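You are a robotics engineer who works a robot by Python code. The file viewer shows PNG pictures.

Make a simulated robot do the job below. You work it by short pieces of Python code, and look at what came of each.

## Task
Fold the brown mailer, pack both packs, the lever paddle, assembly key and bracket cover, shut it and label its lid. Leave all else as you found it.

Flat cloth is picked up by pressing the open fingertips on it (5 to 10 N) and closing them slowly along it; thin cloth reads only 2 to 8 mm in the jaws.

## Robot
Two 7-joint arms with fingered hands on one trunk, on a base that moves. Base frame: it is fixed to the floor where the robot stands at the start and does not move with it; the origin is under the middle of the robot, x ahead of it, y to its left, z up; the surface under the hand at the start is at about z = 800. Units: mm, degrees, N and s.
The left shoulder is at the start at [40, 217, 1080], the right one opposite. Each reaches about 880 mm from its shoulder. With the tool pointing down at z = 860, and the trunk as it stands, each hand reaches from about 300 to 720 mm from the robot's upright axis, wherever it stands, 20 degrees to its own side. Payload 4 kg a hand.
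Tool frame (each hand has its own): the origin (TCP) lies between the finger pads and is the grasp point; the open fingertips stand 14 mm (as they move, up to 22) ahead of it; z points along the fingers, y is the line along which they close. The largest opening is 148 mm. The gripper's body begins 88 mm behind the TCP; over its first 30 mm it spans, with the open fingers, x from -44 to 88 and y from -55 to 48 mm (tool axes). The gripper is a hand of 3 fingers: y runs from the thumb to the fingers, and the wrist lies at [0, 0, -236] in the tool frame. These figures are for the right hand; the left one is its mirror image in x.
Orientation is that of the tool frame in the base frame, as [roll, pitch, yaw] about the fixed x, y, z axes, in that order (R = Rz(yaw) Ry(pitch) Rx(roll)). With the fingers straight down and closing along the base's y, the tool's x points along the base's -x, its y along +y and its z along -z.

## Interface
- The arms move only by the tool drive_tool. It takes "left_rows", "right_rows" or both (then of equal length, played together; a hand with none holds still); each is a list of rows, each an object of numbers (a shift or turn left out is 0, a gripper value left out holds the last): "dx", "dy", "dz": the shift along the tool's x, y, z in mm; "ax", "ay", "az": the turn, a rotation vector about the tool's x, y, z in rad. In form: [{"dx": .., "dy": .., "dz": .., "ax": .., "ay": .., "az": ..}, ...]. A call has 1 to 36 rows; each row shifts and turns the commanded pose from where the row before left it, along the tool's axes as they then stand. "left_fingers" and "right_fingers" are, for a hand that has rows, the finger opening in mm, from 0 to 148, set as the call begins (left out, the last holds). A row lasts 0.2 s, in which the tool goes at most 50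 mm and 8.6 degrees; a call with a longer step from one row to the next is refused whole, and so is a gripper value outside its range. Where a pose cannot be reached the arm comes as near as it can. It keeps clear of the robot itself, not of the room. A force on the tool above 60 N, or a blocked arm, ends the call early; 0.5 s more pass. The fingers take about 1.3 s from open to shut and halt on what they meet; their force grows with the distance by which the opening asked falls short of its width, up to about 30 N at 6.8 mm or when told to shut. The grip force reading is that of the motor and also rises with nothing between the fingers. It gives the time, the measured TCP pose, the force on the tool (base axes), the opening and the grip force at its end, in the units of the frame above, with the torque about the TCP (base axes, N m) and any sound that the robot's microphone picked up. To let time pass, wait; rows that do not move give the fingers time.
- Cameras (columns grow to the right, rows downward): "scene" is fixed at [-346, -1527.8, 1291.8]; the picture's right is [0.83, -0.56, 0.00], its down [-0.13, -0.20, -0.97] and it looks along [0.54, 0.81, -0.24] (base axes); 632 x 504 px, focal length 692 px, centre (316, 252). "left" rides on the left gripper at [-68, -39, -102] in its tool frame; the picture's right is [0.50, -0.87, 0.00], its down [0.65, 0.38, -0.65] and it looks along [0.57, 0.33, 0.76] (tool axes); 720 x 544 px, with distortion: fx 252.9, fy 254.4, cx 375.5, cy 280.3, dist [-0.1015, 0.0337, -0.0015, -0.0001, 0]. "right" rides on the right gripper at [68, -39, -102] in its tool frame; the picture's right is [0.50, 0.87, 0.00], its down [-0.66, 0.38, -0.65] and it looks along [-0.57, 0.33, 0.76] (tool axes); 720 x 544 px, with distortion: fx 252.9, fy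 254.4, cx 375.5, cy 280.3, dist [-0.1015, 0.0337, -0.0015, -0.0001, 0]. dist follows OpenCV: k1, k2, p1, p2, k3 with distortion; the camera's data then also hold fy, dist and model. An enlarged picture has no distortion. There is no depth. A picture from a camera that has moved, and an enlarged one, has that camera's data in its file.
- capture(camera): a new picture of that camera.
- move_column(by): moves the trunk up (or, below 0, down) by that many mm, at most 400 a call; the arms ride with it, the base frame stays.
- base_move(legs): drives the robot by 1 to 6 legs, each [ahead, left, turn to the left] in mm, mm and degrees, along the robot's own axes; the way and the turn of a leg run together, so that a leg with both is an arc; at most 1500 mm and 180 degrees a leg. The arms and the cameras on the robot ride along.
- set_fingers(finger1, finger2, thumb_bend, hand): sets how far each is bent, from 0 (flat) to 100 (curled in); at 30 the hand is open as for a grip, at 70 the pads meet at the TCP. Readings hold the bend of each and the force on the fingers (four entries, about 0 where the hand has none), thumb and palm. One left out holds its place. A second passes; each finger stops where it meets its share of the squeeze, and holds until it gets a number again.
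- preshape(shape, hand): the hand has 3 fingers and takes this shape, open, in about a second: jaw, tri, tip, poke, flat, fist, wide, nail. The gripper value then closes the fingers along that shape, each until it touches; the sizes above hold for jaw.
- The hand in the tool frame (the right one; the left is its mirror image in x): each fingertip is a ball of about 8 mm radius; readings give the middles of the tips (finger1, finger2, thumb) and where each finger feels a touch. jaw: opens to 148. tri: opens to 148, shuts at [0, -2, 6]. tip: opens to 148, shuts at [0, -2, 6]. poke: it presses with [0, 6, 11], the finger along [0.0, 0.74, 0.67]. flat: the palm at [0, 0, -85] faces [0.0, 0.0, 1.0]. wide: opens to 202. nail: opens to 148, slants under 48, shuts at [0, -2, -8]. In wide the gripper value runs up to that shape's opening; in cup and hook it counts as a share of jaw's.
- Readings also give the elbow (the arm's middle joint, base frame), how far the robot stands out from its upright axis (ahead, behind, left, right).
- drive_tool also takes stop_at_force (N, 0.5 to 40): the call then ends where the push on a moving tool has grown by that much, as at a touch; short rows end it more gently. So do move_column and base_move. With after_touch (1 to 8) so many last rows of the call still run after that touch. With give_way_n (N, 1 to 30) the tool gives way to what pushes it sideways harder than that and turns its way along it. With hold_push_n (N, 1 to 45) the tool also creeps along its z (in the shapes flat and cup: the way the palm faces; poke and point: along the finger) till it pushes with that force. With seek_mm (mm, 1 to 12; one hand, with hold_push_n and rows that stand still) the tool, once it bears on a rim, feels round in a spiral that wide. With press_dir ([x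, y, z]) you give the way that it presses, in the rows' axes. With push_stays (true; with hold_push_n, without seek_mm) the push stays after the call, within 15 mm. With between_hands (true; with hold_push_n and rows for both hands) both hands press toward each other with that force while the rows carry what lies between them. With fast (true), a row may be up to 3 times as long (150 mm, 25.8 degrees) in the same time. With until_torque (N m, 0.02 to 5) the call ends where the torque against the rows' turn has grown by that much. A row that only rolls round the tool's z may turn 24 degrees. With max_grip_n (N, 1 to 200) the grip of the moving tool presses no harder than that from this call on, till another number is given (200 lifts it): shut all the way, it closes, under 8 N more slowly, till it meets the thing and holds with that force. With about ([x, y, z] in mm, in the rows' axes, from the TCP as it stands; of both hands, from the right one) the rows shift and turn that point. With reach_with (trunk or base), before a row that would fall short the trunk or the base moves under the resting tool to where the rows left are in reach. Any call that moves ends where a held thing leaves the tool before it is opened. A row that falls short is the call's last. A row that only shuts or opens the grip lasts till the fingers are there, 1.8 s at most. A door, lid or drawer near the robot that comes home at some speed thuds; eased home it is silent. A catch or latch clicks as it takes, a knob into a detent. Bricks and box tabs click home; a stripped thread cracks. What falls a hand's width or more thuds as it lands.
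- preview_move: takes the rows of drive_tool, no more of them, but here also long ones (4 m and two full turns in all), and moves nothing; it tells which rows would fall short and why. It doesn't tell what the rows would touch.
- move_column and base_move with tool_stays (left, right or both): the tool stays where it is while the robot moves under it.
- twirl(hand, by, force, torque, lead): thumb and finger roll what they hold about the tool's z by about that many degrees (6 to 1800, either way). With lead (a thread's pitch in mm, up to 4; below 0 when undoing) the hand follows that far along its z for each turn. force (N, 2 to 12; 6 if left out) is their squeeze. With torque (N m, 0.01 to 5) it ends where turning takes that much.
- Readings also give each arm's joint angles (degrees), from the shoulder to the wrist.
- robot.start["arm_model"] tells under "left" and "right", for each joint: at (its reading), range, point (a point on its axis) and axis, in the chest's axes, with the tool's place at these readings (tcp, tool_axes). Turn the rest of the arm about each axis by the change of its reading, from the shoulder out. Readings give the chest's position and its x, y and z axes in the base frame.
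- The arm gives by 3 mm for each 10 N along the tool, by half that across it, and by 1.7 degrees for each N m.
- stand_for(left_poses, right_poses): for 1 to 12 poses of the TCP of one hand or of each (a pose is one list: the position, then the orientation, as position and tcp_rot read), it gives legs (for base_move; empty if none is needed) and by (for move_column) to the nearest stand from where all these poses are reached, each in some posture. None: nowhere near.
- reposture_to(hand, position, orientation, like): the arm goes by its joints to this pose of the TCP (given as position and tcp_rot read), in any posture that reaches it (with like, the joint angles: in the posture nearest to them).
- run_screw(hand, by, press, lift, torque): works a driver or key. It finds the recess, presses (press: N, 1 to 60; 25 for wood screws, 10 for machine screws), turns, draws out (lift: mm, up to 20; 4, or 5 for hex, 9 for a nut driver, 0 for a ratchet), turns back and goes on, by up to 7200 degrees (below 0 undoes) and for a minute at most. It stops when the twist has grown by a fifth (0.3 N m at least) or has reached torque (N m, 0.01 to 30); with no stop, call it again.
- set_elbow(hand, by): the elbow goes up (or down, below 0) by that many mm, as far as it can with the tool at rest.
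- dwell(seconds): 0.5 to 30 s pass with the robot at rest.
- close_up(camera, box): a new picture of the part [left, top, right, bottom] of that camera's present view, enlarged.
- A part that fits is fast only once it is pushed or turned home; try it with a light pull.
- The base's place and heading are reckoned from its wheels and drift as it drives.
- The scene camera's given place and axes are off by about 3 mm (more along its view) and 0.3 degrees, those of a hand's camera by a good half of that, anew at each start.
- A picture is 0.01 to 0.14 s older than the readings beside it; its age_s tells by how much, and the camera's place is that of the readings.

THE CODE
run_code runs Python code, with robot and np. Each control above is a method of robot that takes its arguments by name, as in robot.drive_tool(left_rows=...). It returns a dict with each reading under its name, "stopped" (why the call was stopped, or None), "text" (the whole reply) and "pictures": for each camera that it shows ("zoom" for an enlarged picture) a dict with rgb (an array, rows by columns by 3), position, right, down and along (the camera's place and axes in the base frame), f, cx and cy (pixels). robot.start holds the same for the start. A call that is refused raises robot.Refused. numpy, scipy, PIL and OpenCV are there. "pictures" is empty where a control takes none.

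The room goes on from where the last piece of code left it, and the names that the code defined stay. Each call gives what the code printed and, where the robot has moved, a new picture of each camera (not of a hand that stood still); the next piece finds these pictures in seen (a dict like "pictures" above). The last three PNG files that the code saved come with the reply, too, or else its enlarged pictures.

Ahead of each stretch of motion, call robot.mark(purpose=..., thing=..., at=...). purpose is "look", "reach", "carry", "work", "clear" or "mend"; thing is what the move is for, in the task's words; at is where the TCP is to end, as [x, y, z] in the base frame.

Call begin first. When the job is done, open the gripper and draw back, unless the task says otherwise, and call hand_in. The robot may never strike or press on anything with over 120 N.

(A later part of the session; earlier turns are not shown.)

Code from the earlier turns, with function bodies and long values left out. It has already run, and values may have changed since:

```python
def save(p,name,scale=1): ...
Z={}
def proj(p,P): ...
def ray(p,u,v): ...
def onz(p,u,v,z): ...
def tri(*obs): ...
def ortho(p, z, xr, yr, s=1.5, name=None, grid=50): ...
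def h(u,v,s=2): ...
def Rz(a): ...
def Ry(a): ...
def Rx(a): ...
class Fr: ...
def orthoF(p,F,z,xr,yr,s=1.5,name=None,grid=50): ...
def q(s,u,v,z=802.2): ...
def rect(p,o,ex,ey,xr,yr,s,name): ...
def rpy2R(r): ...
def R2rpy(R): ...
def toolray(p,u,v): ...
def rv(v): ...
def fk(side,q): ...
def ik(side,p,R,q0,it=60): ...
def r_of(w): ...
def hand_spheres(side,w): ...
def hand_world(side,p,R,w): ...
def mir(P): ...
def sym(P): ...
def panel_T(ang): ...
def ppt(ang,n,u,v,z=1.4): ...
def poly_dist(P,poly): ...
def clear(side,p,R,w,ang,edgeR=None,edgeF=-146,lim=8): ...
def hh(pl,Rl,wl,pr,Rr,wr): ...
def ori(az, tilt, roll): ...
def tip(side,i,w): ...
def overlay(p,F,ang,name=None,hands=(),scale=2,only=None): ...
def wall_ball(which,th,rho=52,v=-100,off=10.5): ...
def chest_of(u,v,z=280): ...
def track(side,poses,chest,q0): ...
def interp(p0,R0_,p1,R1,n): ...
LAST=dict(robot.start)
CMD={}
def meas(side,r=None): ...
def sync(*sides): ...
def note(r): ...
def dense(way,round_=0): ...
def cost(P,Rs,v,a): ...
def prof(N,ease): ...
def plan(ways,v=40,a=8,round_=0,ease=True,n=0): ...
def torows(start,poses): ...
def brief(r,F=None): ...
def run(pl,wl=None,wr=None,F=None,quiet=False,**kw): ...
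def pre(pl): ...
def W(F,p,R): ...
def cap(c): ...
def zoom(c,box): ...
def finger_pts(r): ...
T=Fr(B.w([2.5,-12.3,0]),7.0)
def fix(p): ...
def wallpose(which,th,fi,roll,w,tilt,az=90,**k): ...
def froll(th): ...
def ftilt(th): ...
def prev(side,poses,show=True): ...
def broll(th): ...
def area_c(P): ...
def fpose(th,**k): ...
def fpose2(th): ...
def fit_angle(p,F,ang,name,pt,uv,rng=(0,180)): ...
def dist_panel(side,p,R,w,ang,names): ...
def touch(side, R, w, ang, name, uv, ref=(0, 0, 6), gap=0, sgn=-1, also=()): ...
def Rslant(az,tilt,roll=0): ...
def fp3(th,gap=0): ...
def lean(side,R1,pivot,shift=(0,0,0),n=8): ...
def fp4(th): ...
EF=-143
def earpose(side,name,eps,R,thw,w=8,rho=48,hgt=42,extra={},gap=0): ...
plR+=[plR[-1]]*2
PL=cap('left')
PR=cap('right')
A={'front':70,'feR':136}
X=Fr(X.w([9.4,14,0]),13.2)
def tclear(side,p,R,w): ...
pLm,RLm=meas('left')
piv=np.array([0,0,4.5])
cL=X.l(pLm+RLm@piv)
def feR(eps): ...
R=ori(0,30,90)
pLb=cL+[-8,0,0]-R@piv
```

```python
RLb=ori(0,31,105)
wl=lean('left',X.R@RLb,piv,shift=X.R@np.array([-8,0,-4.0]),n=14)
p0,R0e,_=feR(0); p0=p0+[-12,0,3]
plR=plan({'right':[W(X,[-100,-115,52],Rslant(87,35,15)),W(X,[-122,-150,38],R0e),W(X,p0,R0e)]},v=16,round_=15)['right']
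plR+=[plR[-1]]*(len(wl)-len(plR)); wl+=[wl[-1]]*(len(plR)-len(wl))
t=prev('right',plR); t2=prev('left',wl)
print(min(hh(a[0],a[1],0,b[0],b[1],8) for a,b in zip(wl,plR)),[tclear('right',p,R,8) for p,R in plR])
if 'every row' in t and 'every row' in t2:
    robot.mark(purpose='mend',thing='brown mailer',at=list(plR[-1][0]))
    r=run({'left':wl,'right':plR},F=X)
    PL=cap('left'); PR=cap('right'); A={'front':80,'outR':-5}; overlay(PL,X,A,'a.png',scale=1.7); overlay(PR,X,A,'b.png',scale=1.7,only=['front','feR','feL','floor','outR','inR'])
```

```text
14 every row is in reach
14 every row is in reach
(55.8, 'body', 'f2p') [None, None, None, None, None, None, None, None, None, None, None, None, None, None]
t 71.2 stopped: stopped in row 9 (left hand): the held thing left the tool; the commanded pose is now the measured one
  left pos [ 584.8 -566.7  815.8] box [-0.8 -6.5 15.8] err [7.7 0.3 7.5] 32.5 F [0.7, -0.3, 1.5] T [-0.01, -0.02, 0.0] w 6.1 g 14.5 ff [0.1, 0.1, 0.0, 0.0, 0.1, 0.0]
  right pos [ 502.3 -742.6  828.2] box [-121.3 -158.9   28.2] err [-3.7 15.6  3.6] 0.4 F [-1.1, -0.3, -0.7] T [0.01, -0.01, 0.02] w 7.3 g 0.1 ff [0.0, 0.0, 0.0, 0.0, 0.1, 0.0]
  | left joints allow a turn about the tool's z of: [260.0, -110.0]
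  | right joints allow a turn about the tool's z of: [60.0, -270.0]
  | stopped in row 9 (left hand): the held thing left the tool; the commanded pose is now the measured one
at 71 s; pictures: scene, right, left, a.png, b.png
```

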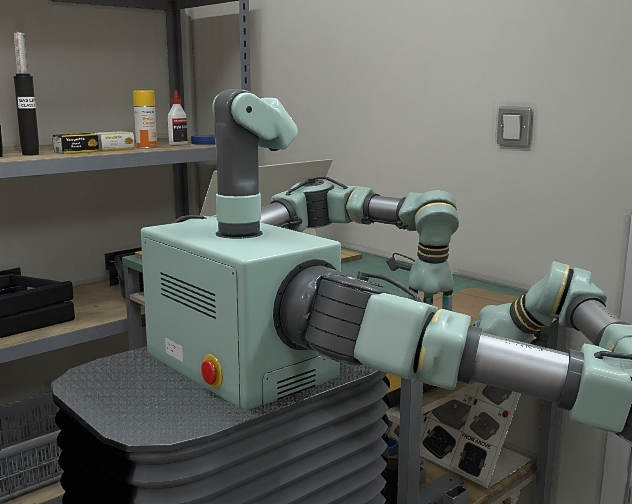

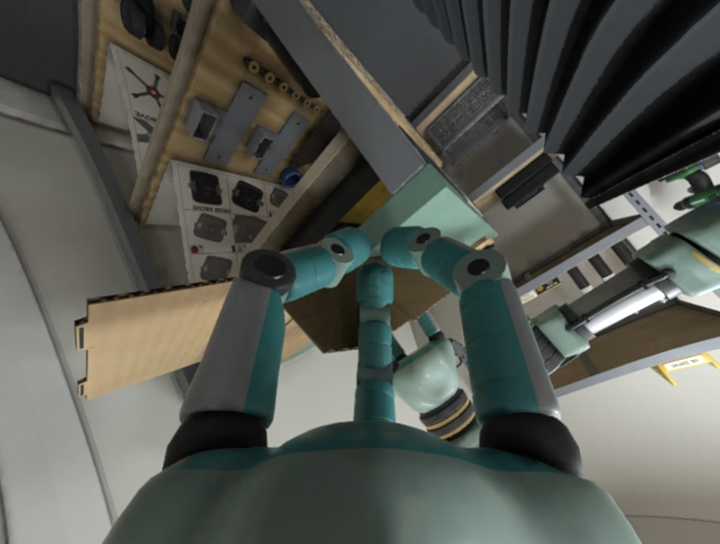

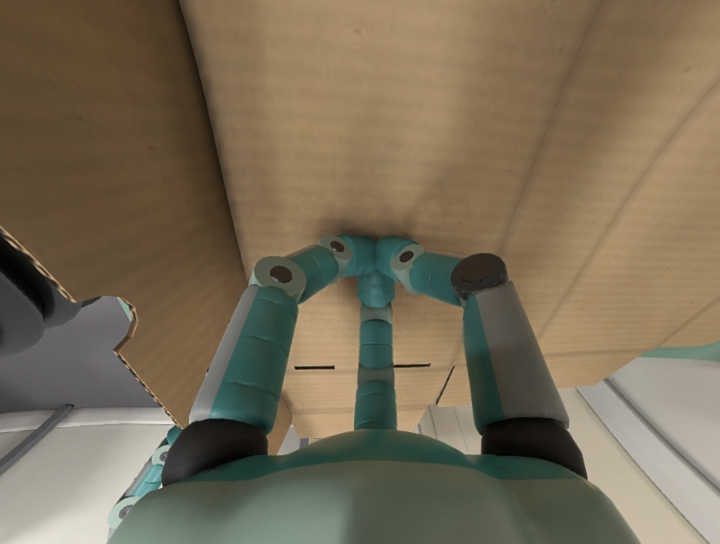

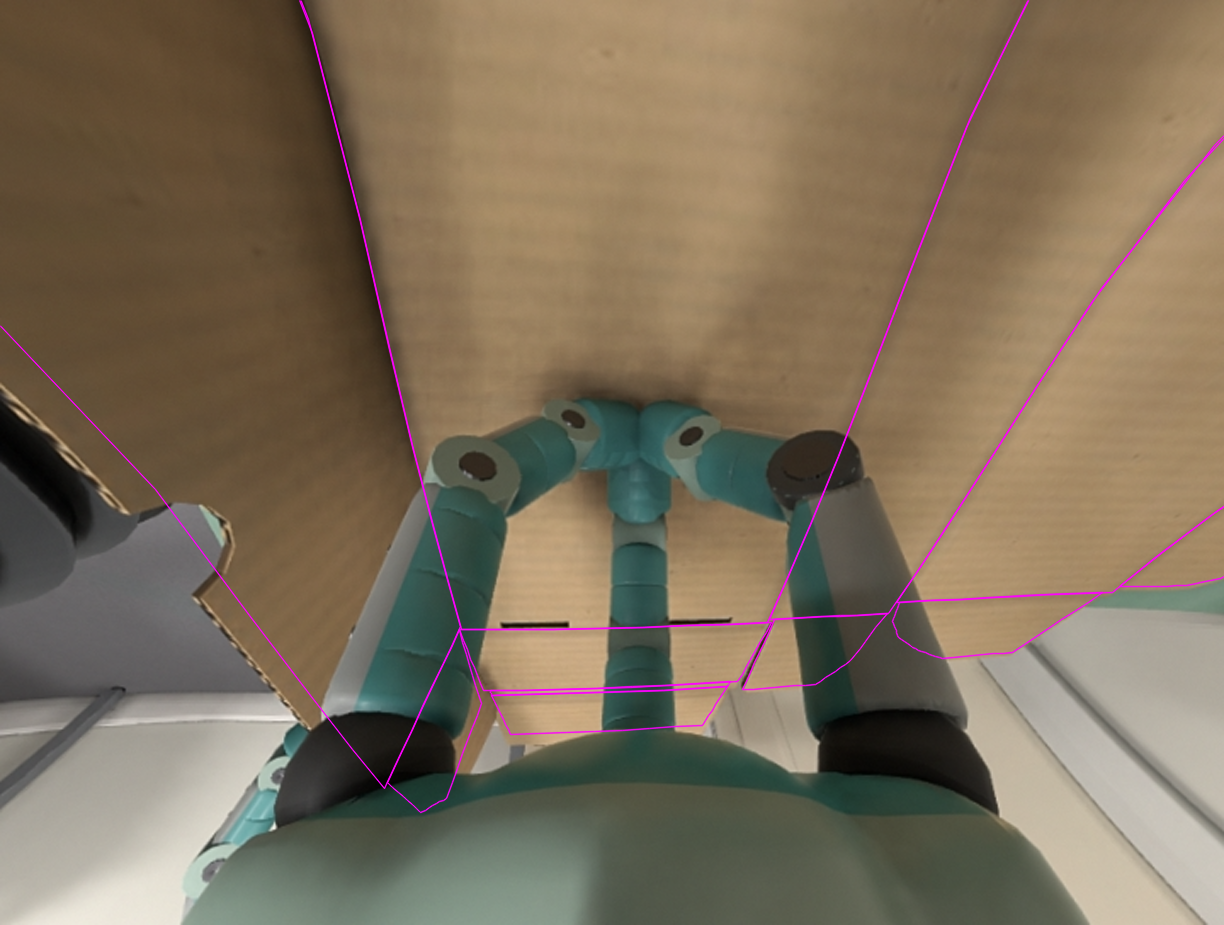

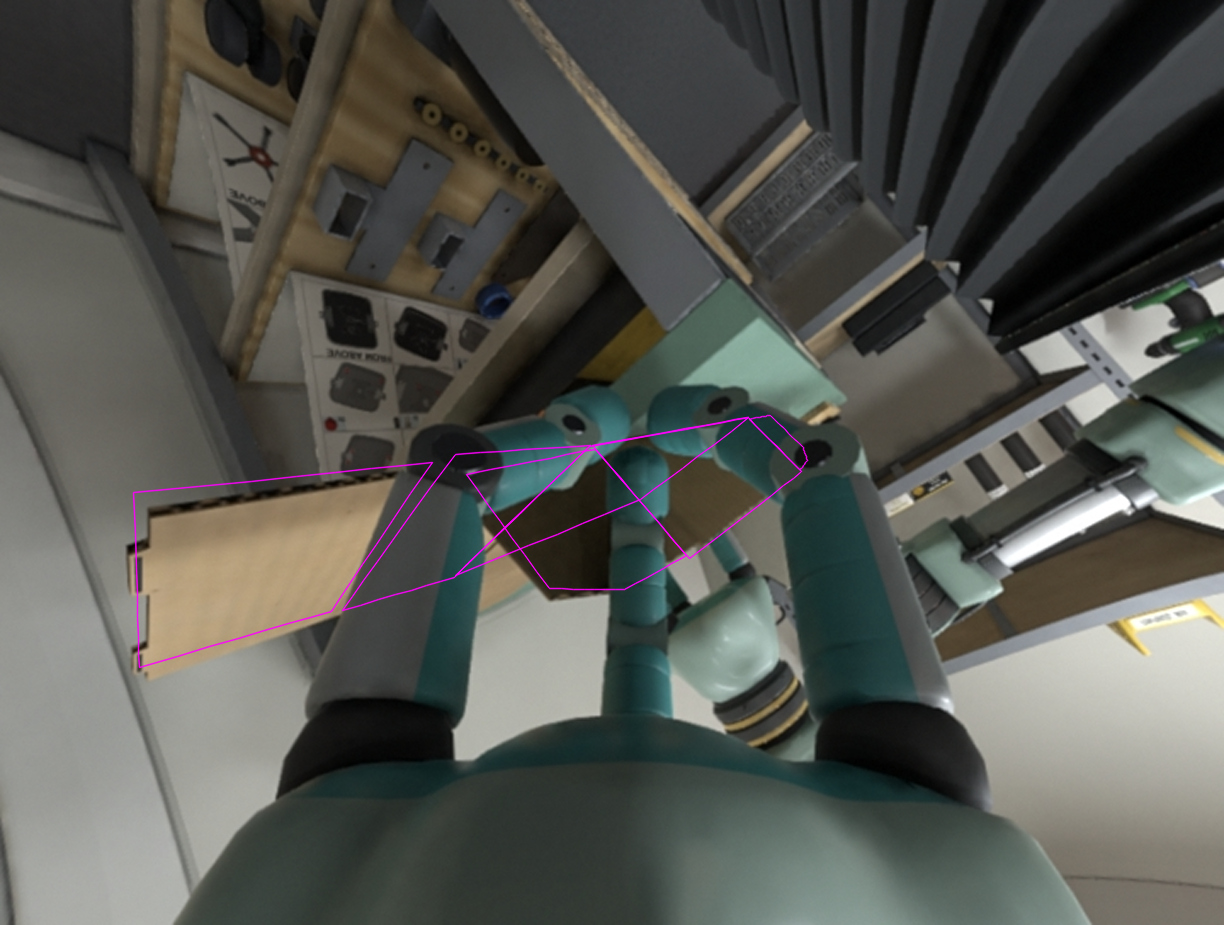

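```python
sync()
wl=lean('left',X.R@RLb,piv,shift=X.R@np.array([-4,0,-5.0]),n=7)
plR=plan({'right':[W(X,p0,R0e)]},n=7)['right']
r=run({'left':wl,'right':plR},F=X); print(LAST['left_fingertips'])
PL=cap('left'); A={'front':77}; overlay(PL,X,A,'a.png',scale=1.7)
```

```text
t 72.9 stopped: None
  left pos [ 578.2 -568.4  815. ] box [-7.6 -6.7 15. ] err [-0.7 -0.8  4.8] 0.7 F [-0.5, -0.9, 12.2] T [0.0, 0.02, 0.02] w 6.0 g 12.8 ff [0.1, 0.0, 0.0, 0.0, 0.0, 0.0]
  right pos [ 502.4 -759.1  826.6] box [-125.  -175.    26.6] err [-3.6 -0.9  2. ] 0.2 F [0.4, 0.2, 0.4] T [0.0, 0.0, 0.0] w 7.3 g 0.0 ff [0.0, 0.0, 0.0, 0.0, 0.0, 0.0]
  | left joints allow a turn about the tool's z of: [310.0, -90.0]
  | right joints allow a turn about the tool's z of: [70.0, -270.0]
[[-4.9, 0.8, 3.3], [5.5, 1.2, 4.0], [0.5, -8.9, 3.9]]
at 73 s; pictures: scene, right, left, a.png
```

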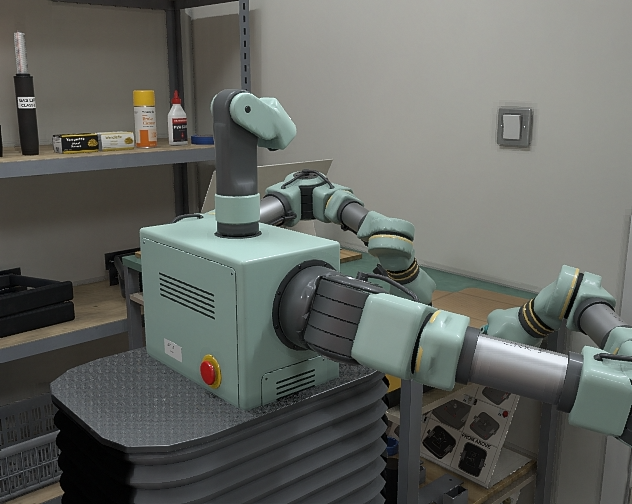

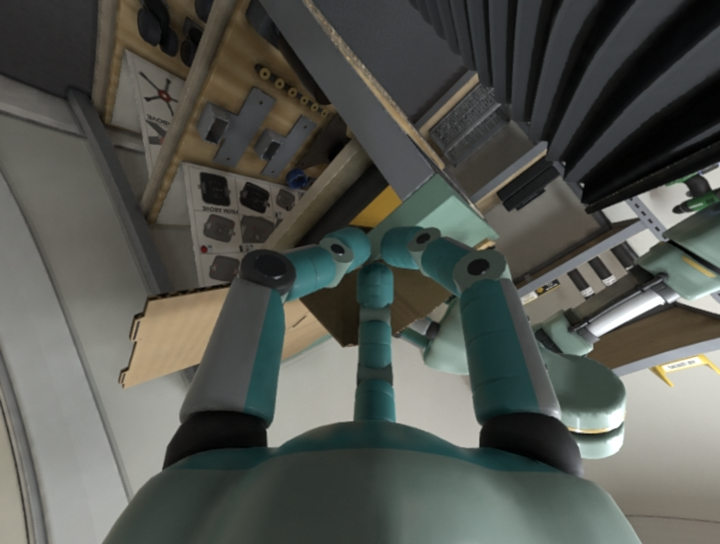

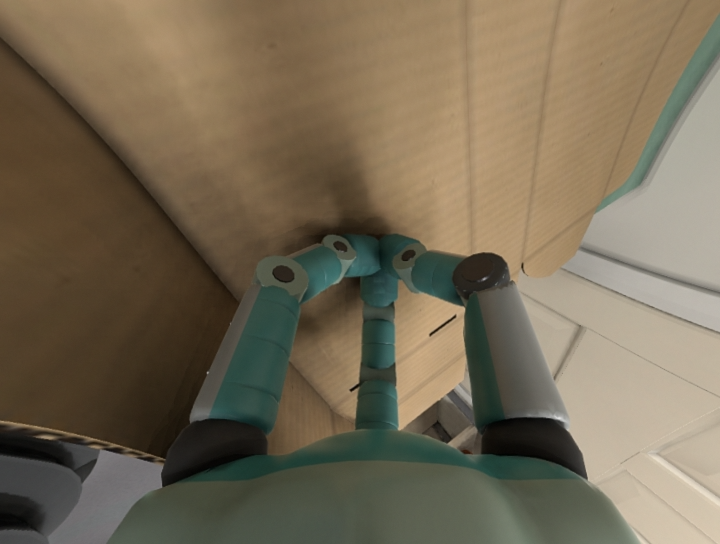

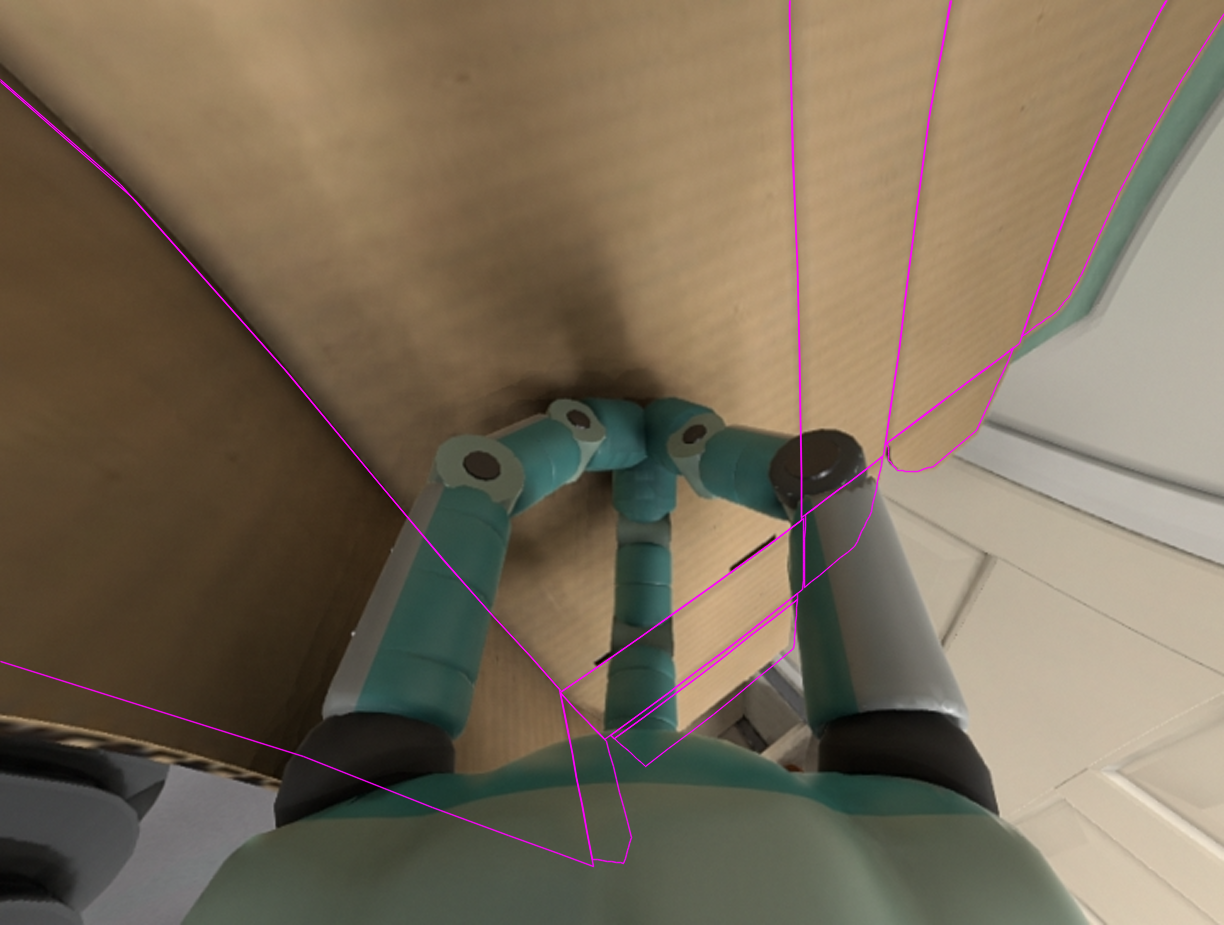

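```python
def feR(eps):
    R=Rslant(np.interp(eps,[0,140],[85,100]),np.interp(eps,[0,60,140],[48,40,28]),15)
    return earpose('right','feR',eps,R,np.interp(eps,[0,30,70,100,140],[76,78,78,74,68]),hgt=np.interp(eps,[0,60,140],[22,24,30]),rho=np.interp(eps,[0,60,140],[58,56,52]))
plR=plan({'right':[W(X,*feR(e)[:2]) for e in range(0,71,10)]},v=11,round_=8)['right']; plR=[CMD['right']]+plR+[plR[-1]]*2
pL,RL=CMD['left']; wl=[(pL+[0,0,-2.2*(k+1)],RL) for k in range(2)]; wl+=[wl[-1]]*(len(plR)-2)
robot.mark(purpose='work',thing='brown mailer',at=list(plR[-1][0]))
r=run({'left':wl,'right':plR},F=X)
PL=cap('left'); PR=cap('right'); A={'front':77,'feR':68}; overlay(PL,X,A,'a.png',scale=1.7); overlay(PR,X,A,'b.png',scale=1.7,only=['front','feR','feL','floor','outR','inR'])
```

```text
t 75.8 stopped: None
  left pos [ 576.4 -569.6  814.4] box [-9.7 -7.4 14.4] err [-2.5 -2.   8.6] 0.3 F [-4.0, -0.1, 20.2] T [0.04, 0.05, 0.0] w 6.5 g 15.1 ff [33.0, 0.1, 0.0, 0.0, 0.0, 0.1]
  right pos [ 583.8 -717.2  841.1] box [ -36.2 -152.8   41.1] err [-1.8 -0.2  1.3] 0.4 F [-0.3, -1.5, 0.9] T [0.04, -0.03, -0.03] w 7.6 g 0.2 ff [0.0, 0.5, 0.0, 0.0, 0.0, 0.0]
  | left_touch: [[-5.0, 0.8, 4.9], -, -]
  | right_touch: [-, [-23.3, 18.1, 1.0], -]
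  | left joints allow a turn about the tool's z of: [310.0, -90.0]
  | right joints allow a turn about the tool's z of: [80.0, -260.0]
at 76 s; pictures: scene, right, a.png, b.png
```

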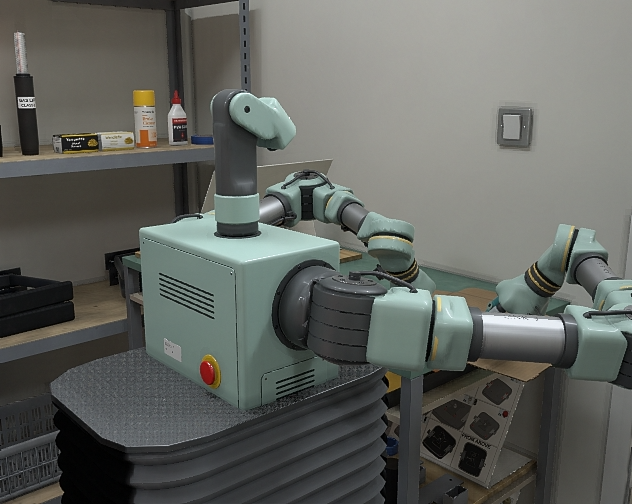

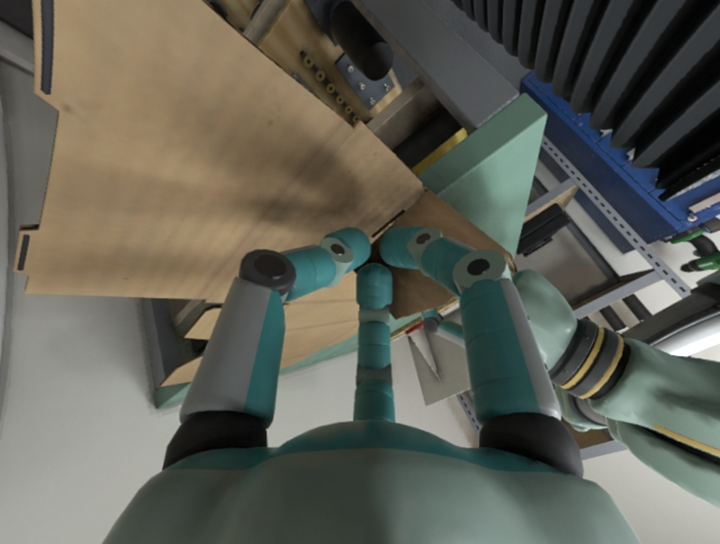

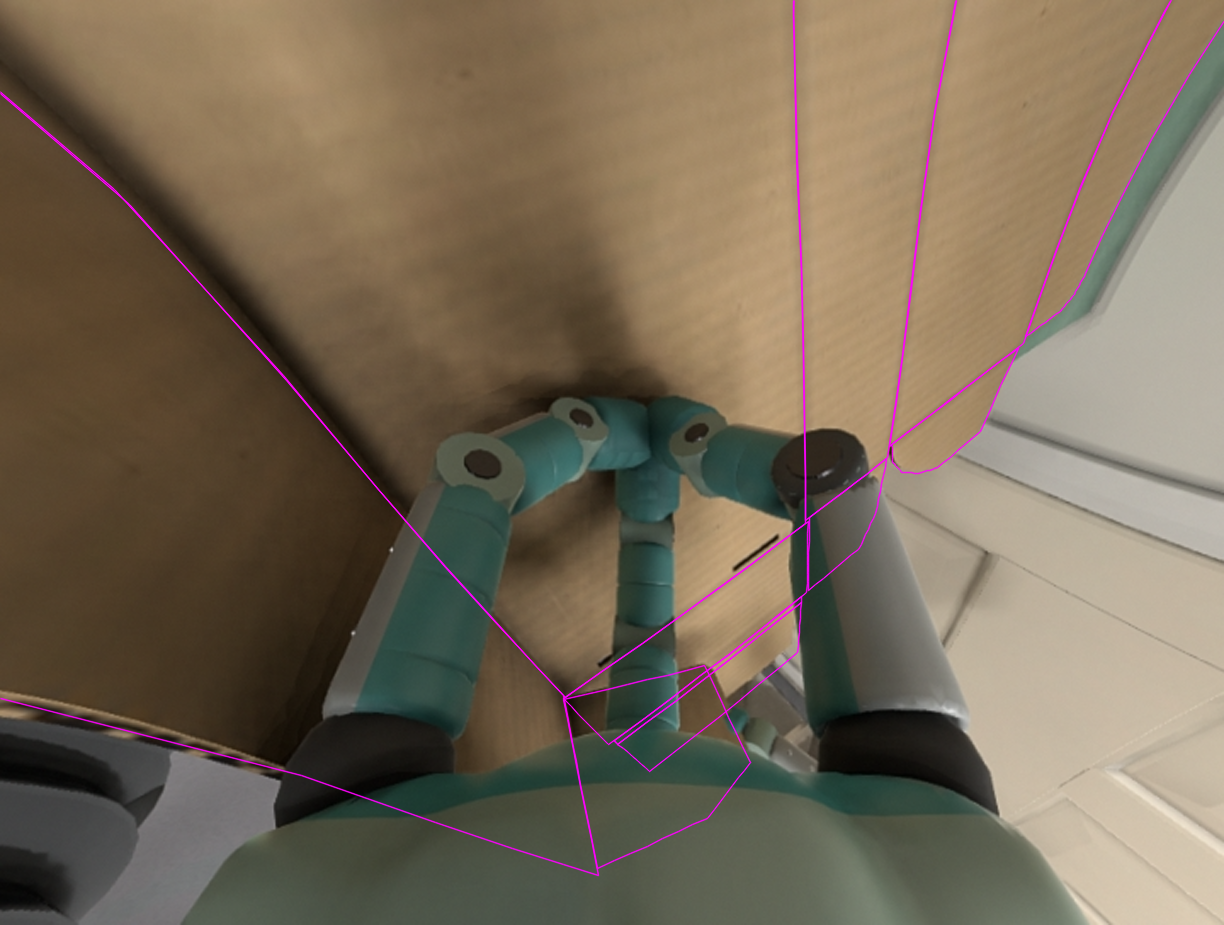

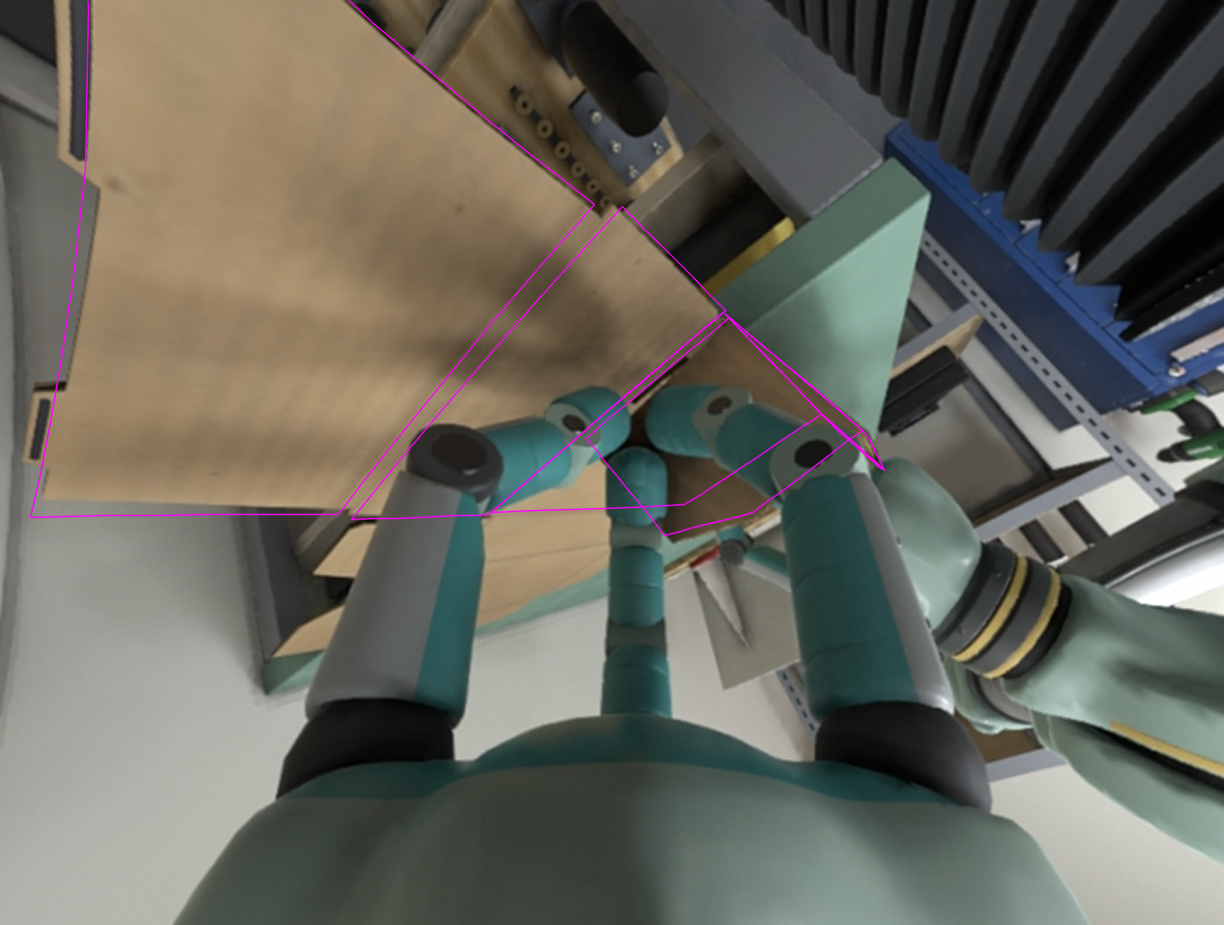

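```python
plR=plan({'right':[W(X,*feR(e)[:2]) for e in list(range(80,141,10))+[146]]},v=11,round_=8)['right']; plR+=[plR[-1]]*2
print(min(hh(*meas('left'),0,b[0],b[1],8) for b in plR))
robot.mark(purpose='work',thing='brown mailer',at=list(plR[-1][0]))
r=run({'right':plR},F=X)
PL=cap('left'); PR=cap('right'); A={'front':66,'feR':136}; overlay(PL,X,A,'a.png',scale=1.7,only=['front','feR','floor']); overlay(PR,X,A,'b.png',scale=1.7,only=['front','feR','feL','floor','outR','inR'])
```

```text
(12.3, 'f2p', 'f2d')
t 78.3 stopped: None
  left pos [ 576.3 -569.6  814.3] box [-9.8 -7.4 14.3] err [-2.6 -2.   8.5] 0.5 F [-2.4, -0.7, 20.3] T [0.0, 0.03, 0.01] w 6.5 g 15.4 ff [32.2, 0.0, 0.1, 0.0, 0.0, 0.1]
  right pos [ 557.5 -649.6  853.6] box [-46.3 -81.   53.6] err [-2.6  0.7  2.6] 0.2 F [0.0, -0.2, -0.3] T [0.0, 0.04, 0.01] w 6.8 g 0.1 ff [0.9, 0.0, 0.1, 0.0, 0.1, 0.0]
  | left_touch: [[-2.8, 0.7, 4.4], -, -]
  | right_touch: [[27.8, 19.0, -1.6], -, -]
  | right joints allow a turn about the tool's z of: [110.0, -270.0]
at 78 s; pictures: scene, right, a.png, b.png
```

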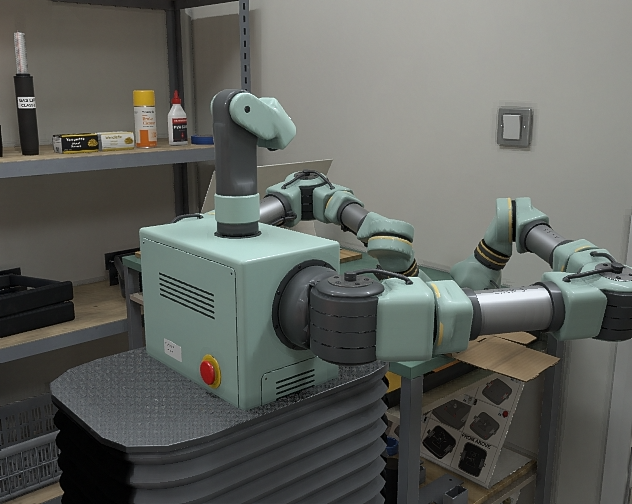

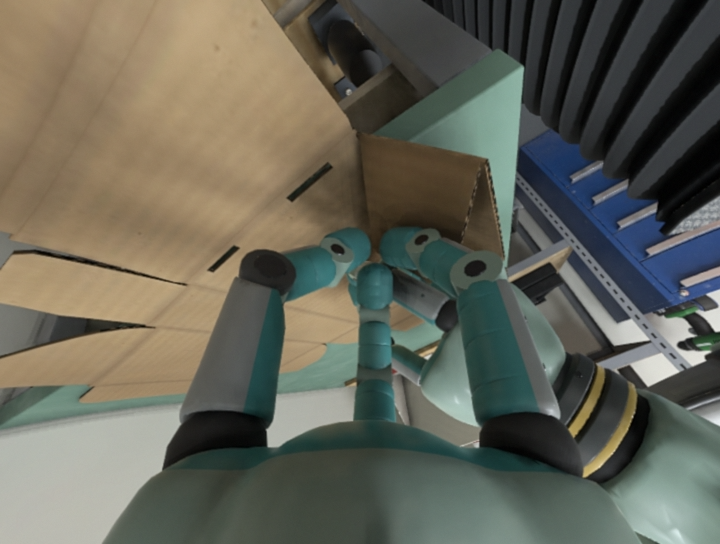

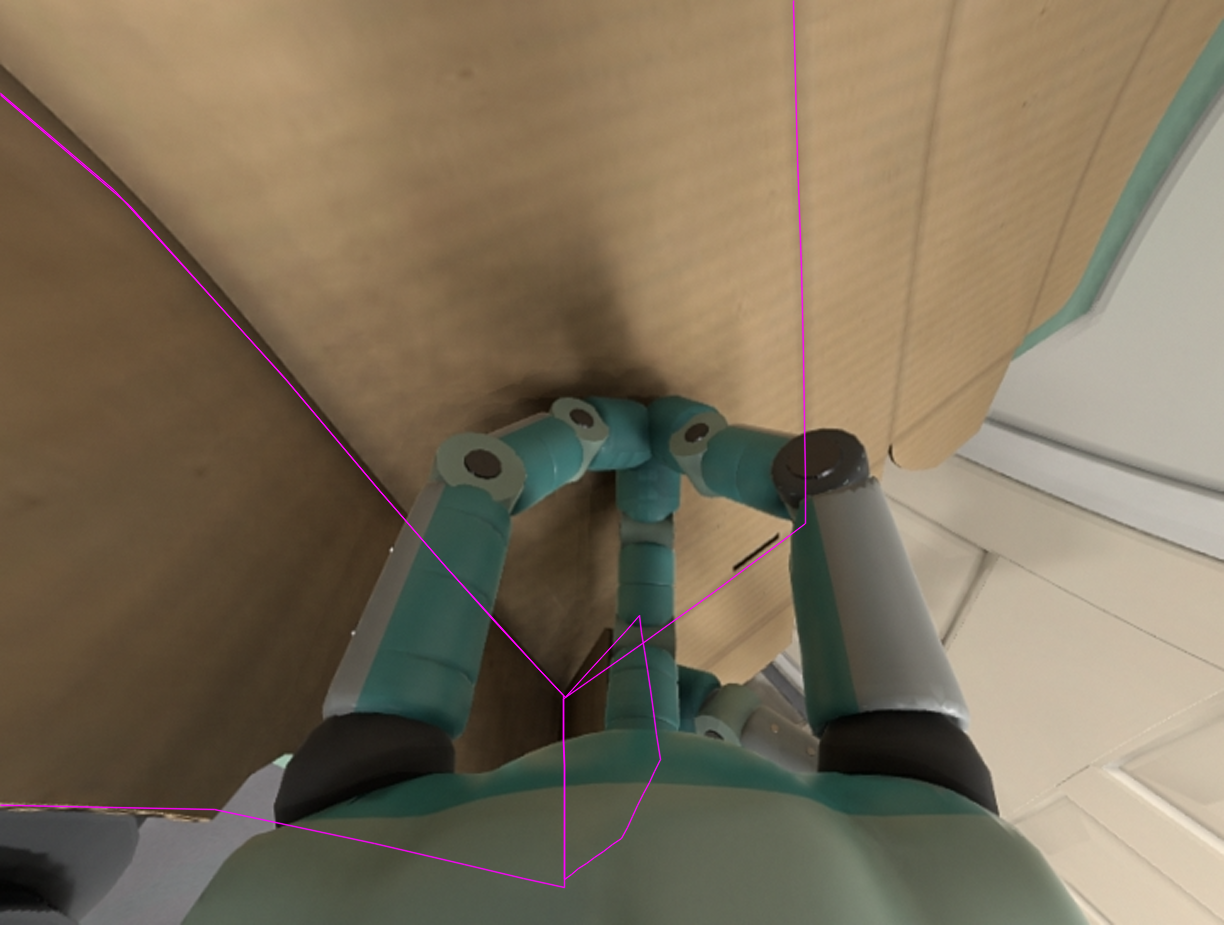

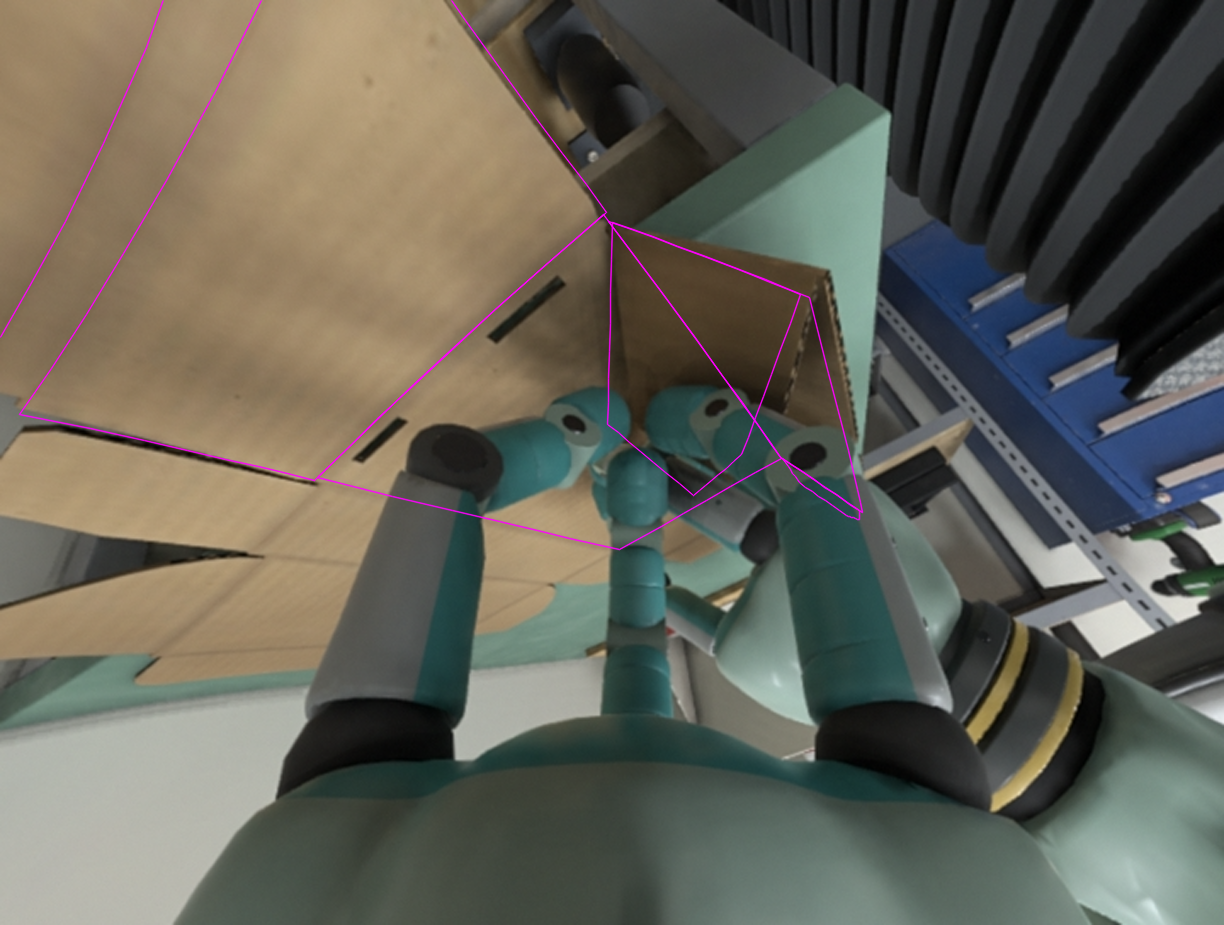

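```python
from scipy.optimize import least_squares
def fitm(obs,F,ang,free,pose=False,sig=3.0):
    # obs: (picture, panel, kind, data, pixel); kind 'p': flat point (u,v); kind 'l': flat edge ((u,v),(u,v))
    def unpack(x):
        A=dict(ang); A.update(dict(zip(free,x[:len(free)])))
        G=Fr(F.w([x[-3],x[-2],0]),F.yaw+x[-1]) if pose else F
        return A,G
    def res(x):
        A,G=unpack(x); T_=panel_T(A); out=[]
        for p,n,kind,d,uv in obs:
            R,t=T_[n]; rr=ray(p,*uv)
            if kind=='p':
                P=G.w(R@np.array([d[0],d[1],d[2] if len(d)>2 else 1.4])+t)-p['position']; out+=list(P-rr*(P@rr))
            else:
                a,b=[G.w(R@np.array([*q,1.4])+t) for q in d]; nn=np.cross(b-a,rr); out.append((a-p['position'])@nn/np.linalg.norm(nn))
        if pose: out+=[x[-3]/30,x[-2]/30,x[-1]/10]
        return np.array(out)
    x0=[ang.get(n,0) for n in free]+([0,0,0] if pose else [])
    s=least_squares(res,x0); A,G=unpack(s.x); print({k:round(float(A[k]),1) for k in free},s.x[-3:] if pose else '','rms',round(float(np.sqrt((s.fun**2).mean())),2)); return A,G
g=lambda u,v,s=1.7:h(u,v,s)
A,_=fitm([(PR,'front','p',(-141,-112.5),g(828,270)),(PR,'feR','l',((-139,-112.5),(-136,-156)),g(787,408)),(PR,'feR','l',((-76,-112.5),(-76,-182)),g(624,385))],X,{'front':65,'feR':135},['front','feR'])
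```

```text
{'front': 59.7, 'feR': 141.0}  rms 0.71
at 78 s; pictures: none, as the robot has not moved
```

```python
def bpose(th):
    R=Rslant(np.interp(th,[0,40,90],[84,88,92]),np.interp(th,[0,30,70,100,140],[92,85,68,55,40]),np.interp(th,[0,60,140],[120,140,150]))
    t=max(th,0)
    p=touch('right',R,8,{'back':t},'back',(74+np.interp(th,[0,60],[52,52]),np.interp(th,[0,20,60,100],[-101,-97,-62,-62])))
    return p+[0,0,min(th,0)],R
pLb=X.l(meas('left')[0]); RLb=X.R.T@meas('left')[1]
for th in (-15,0,10,20,35,50,70,90,110,125,138):
    p,R=bpose(th); ang={'back':max(th,0),'front':76,'feR':80,'lid':min(0,(110-th)*0.8)}
    print(th,p,clear('right',p,R,8,ang,edgeR=-80,edgeF=EF),hh(pLb,RLb,0,p,R,8)[0],dist_panel('left',pLb,RLb,0,ang,['back','lid','tuck'])[::2])
for du in (-15,-30):
    Xn=Fr(T.w([du,-200,0]),6.5)
    way=[W(X,[-5,-110,52],Rslant(95,30,15)),W(X,[60,-200,50],Rslant(85,40,50)),W(X,[100,-238,-2],Rslant(80,45,80)),W(Xn,[86,-238,-2],Rslant(85,45,90)),W(Xn,[125,-215,-10],Rslant(80,75,110)),W(Xn,bpose(-15)[0]+[-8,-95,-10],bpose(0)[1])]+[W(Xn,*bpose(th)) for th in (-15,0,20,50,70,90,110,138)]
    prev('right',way)
```

```text
-15 [ 125.4 -107.   -28.8] {'beR': (0.9, 'f2p'), 'outR': (3.3, 'f2p'), 'spR': (5.9, 'f2p'), 'inR': (5.5, 'f2p'), 'dustR': (7.6, 'thp')} 137.5 (np.float64(65.57637971311874), 'thd')
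0 [ 125.4 -107.   -13.8] {'back': (-0.5, 'f2d'), 'lid': (1.2, 'thd'), 'beR': (-12.1, 'f2p'), 'outR': (-4.6, 'f2p'), 'spR': (-0.5, 'f2p'), 'inR': (-1.6, 'body'), 'dustR': (1.9, 'thm')} 135.0 (np.float64(65.57637971311874), 'thd')
10 [ 127.6 -105.    -6.3] {'back': (-0.5, 'f2d'), 'lid': (3.8, 'thd'), 'beR': (-10.3, 'f2m'), 'outR': (1.4, 'f2p'), 'spR': (4.7, 'f2p'), 'inR': (0.9, 'body'), 'dustR': (-1.7, 'thp')} 134.4 (np.float64(65.57637971311873), 'thd')
20 [ 128.9 -103.     1.6] {'back': (-0.1, 'f2d'), 'lid': (6.1, 'thd'), 'beR': (-11.1, 'f2m'), 'outR': (6.3, 'body'), 'spR': (5.2, 'body'), 'inR': (1.8, 'body'), 'dustR': (-4.3, 'thp')} 133.4 (np.float64(65.57637971311875), 'thd')
35 [138.1 -89.8   0.8] {'back': (-0.3, 'f2m'), 'beR': (-12.3, 'f2p'), 'table': (-3.2, 'f2d')} 133.2 (np.float64(65.57637971311874), 'thd')
50 [147.1 -76.6   9.2] {'back': (-0.2, 'f2p'), 'beR': (-11.1, 'f2p'), 'table': (-8.0, 'f1d')} 134.3 (np.float64(65.57637971311874), 'thd')
70 [143.5 -67.6  33.7] {'back': (-0.4, 'f2p'), 'lid': (2.0, 'f2p'), 'beR': (-2.4, 'f2p'), 'dustR': (-3.6, 'body')} 128.5 (np.float64(65.57637971311873), 'thd')
90 [116.2 -67.2  56.5] {'back': (-0.1, 'f2p'), 'lid': (-5.4, 'f2p'), 'beR': (5.4, 'f2p'), 'dustR': (-6.3, 'f2p')} 105.9 (np.float64(64.64452191599052), 'thd')
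110 [ 75.2 -66.7  60.9] {'back': (-0.5, 'f2d'), 'lid': (-11.5, 'f2p'), 'dustR': (-12.0, 'f2p')} 72.8 (np.float64(39.07573443168143), 'thp')
125 [ 59.9 -66.3  59.1] {'back': (-0.1, 'f2d'), 'lid': (-10.5, 'f2p'), 'dustR': (-7.0, 'f2p')} 62.9 (np.float64(20.422548823533155), 'thp')
138 [ 46.9 -65.9  53.4] {'back': (-0.4, 'f2d'), 'lid': (-7.9, 'f2p'), 'dustR': (-3.0, 'f2p')} 55.5 (np.float64(3.1759919901071374), 'thp')
14 every row is in reach
14 every row is in reach
at 78 s; pictures: scene
```

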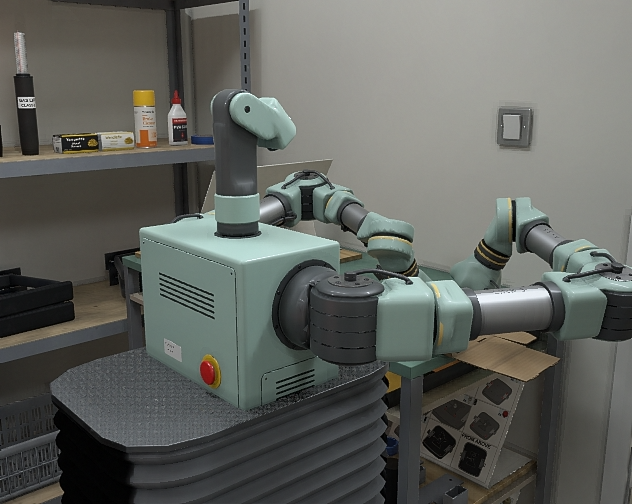

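```python
def bpose(th):
    R=Rslant(np.interp(th,[0,40,90],[78,84,90]),np.interp(th,[0,60,140],[90,90,80]),np.interp(th,[0,30,90,140],[108,120,172,185]))
    v=np.interp(th,[0,75,105],[-101,-98,-50])
    return wall_ball('back',th,rho=np.interp(th,[0,60,100],[50,52,55]),v=v)-R@tip('right',1,130),R
for th in (-15,0,10,20,35,50,70,80,90,100,110,125,140):
    p,R=bpose(th); ang={'back':max(th,0),'front':76,'feR':80,'lid':min(0,(110-th)*0.8)}
    print(th,p,clear('right',p,R,130,ang,edgeR=-80,edgeF=EF),hh(pLb,RLb,0,p,R,130)[0])
for du in (-25,-35,-45):
    Xn=Fr(T.w([du,-200,0]),6.5)
    way=[W(X,[-5,-110,52],Rslant(95,30,15)),W(X,[60,-200,50],Rslant(85,40,50)),W(X,[100,-238,-2],Rslant(80,45,80)),W(Xn,[86,-238,-2],Rslant(85,45,90)),W(Xn,[140,-225,-30],Rslant(70,75,105)),W(Xn,bpose(-15)[0]+[-20,-95,-10],Rslant(70,90,108))]+[W(Xn,*bpose(th)) for th in (-15,0,20,50,70,90,110,138)]
    prev('right',way)
```

```text
-15 [ 171.4 -118.1  -70.5] {} 141.0
0 [ 175.8 -118.1  -57.9] {'back': (0.8, 'f2d'), 'beR': (-0.2, 'f2p')} 142.3
10 [ 180.9 -117.   -45.1] {'back': (0.5, 'f2d'), 'beR': (-1.7, 'f2p')} 142.1
20 [ 184.  -115.6  -32. ] {'back': (0.1, 'f2d'), 'beR': (-2.8, 'f2p')} 141.2
35 [ 186.6 -113.3   -9.5] {'back': (-0.2, 'f2d'), 'beR': (-3.4, 'f2p')} 138.4
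50 [ 185.7 -110.9   18.2] {'back': (-0.2, 'f2d'), 'beR': (-3.2, 'f2p')} 134.1
70 [ 174.4 -107.1   53.4] {'back': (0.0, 'f2d'), 'beR': (-2.2, 'f2p')} 126.1
80 [164.5 -96.7  69.3] {'back': (-0.1, 'f2m'), 'lid': (7.0, 'f2d'), 'beR': (-1.1, 'f2p')} 114.7
90 [152.2 -78.2  83.3] {'back': (0.5, 'f2m'), 'lid': (5.0, 'f2m'), 'beR': (0.5, 'f2p'), 'dustR': (6.5, 'f2m')} 97.0
100 [141.2 -61.3  88.2] {'back': (0.9, 'f2m'), 'lid': (3.8, 'f2m'), 'beR': (1.5, 'f2p'), 'dustR': (4.9, 'f2m')} 79.3
110 [130.  -52.3  90.5] {'back': (1.1, 'f2d'), 'lid': (4.4, 'f2p'), 'beR': (4.3, 'f2p'), 'dustR': (5.3, 'f2p')} 66.8
125 [113.6 -50.6  90.7] {'back': (1.1, 'f2d'), 'lid': (6.0, 'f2m'), 'beR': (6.7, 'f2p'), 'dustR': (6.9, 'f2p')} 56.6
140 [ 98.4 -48.6  87.1] {'back': (1.1, 'f2d'), 'lid': (7.1, 'f2d')} 48.5
14 every row is in reach
14 every row is in reach
14 every row is in reach
at 78 s; pictures: scene
```

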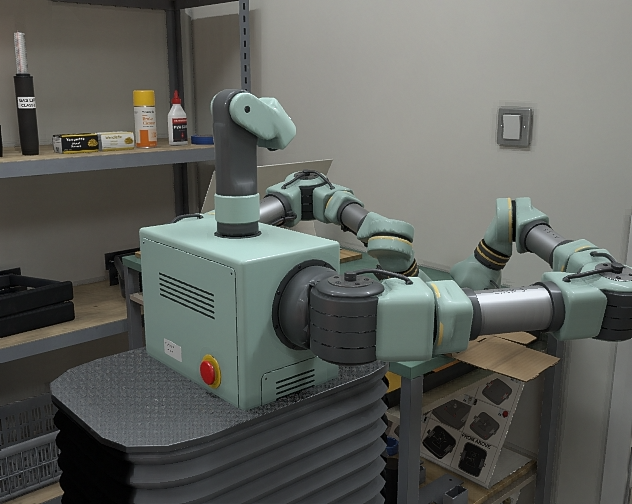

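```python
Rk=Rslant(85,45,80)
for u in np.arange(120,70,-0.5):
    d=dist_panel('right',np.array([u,-240,-3.]),Rk,8,{'outR':-2},['inR','spR','outR','beR'])
    if d[0]<=0: break
print(u,d); uk=u
way=[W(X,[-12,-105,54],Rslant(97,30,20)),W(X,[45,-180,55],Rslant(88,40,50)),W(X,[108,-236,30],Rk),W(X,[uk+7,-240,-3],Rk)]
plR=plan({'right':way},v=24,round_=20)['right']; t=prev('right',plR)
for p,R in plR[3:]: print(X.l(p),clear('right',X.l(p),X.R.T@R,8,{'front':76,'feR':80,'outR':-2},edgeR=-95))
if 'every row' in t:
    robot.mark(purpose='reach',thing='brown mailer',at=list(plR[-1][0]))
    r=run({'right':plR},F=X)
    PL=cap('left'); PR=cap('right'); A={'front':76,'feR':82}; overlay(PL,X,A,'a.png',scale=1.7,only=['front','feR','floor']); overlay(PR,X,A,'b.png',scale=1.7); overlay(fix(zoom('scene',[380,250,600,420])),X,A,'c.png')
```

```text
86.5 (np.float64(-0.4260034146729268), 'inR', 'f1d')
13 every row is in reach
[   7.5 -130.7   54.3] {'feR': (1.7, 'f1d')}
[  21.  -148.5   54.6] {}
[  34.5 -166.2   54.8] {}
[  48.9 -183.1   53.2] {}
[  64.8 -197.6   47.2] {}
[  80.8 -211.8   40.8] {}
[  96.8 -226.    34.4] {}
[ 103.9 -236.8   21.5] {}
[  97.1 -239.     5.1] {}
[  93.5 -240.    -3. ] {'inR': (4.5, 'f1m')}
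t 81.5 stopped: None
  left pos [ 576.2 -569.6  814.2] box [-9.9 -7.4 14.2] err [-2.7 -2.   8.4] 0.5 F [-1.9, -0.4, 19.8] T [0.03, 0.03, 0.01] w 6.5 g 15.6 ff [32.2, 0.0, 0.0, 0.1, 0.0, 0.1]
  right pos [ 729.  -771.9  801. ] box [  92.7 -239.2    1. ] err [-0.9  0.6  4. ] 0.4 F [1.2, -0.5, 0.0] T [0.03, 0.0, 0.01] w 7.1 g 0.1 ff [0.4, 0.0, 0.0, 0.0, 0.1, 0.1]
  | left_touch: [[-3.2, 0.2, 5.0], -, -]
  | right_touch: [[27.3, 16.8, -0.9], -, -]
  | right joints allow a turn about the tool's z of: [170.0, -160.0]
at 81 s; pictures: scene, right, a.png, b.png, c.png
```

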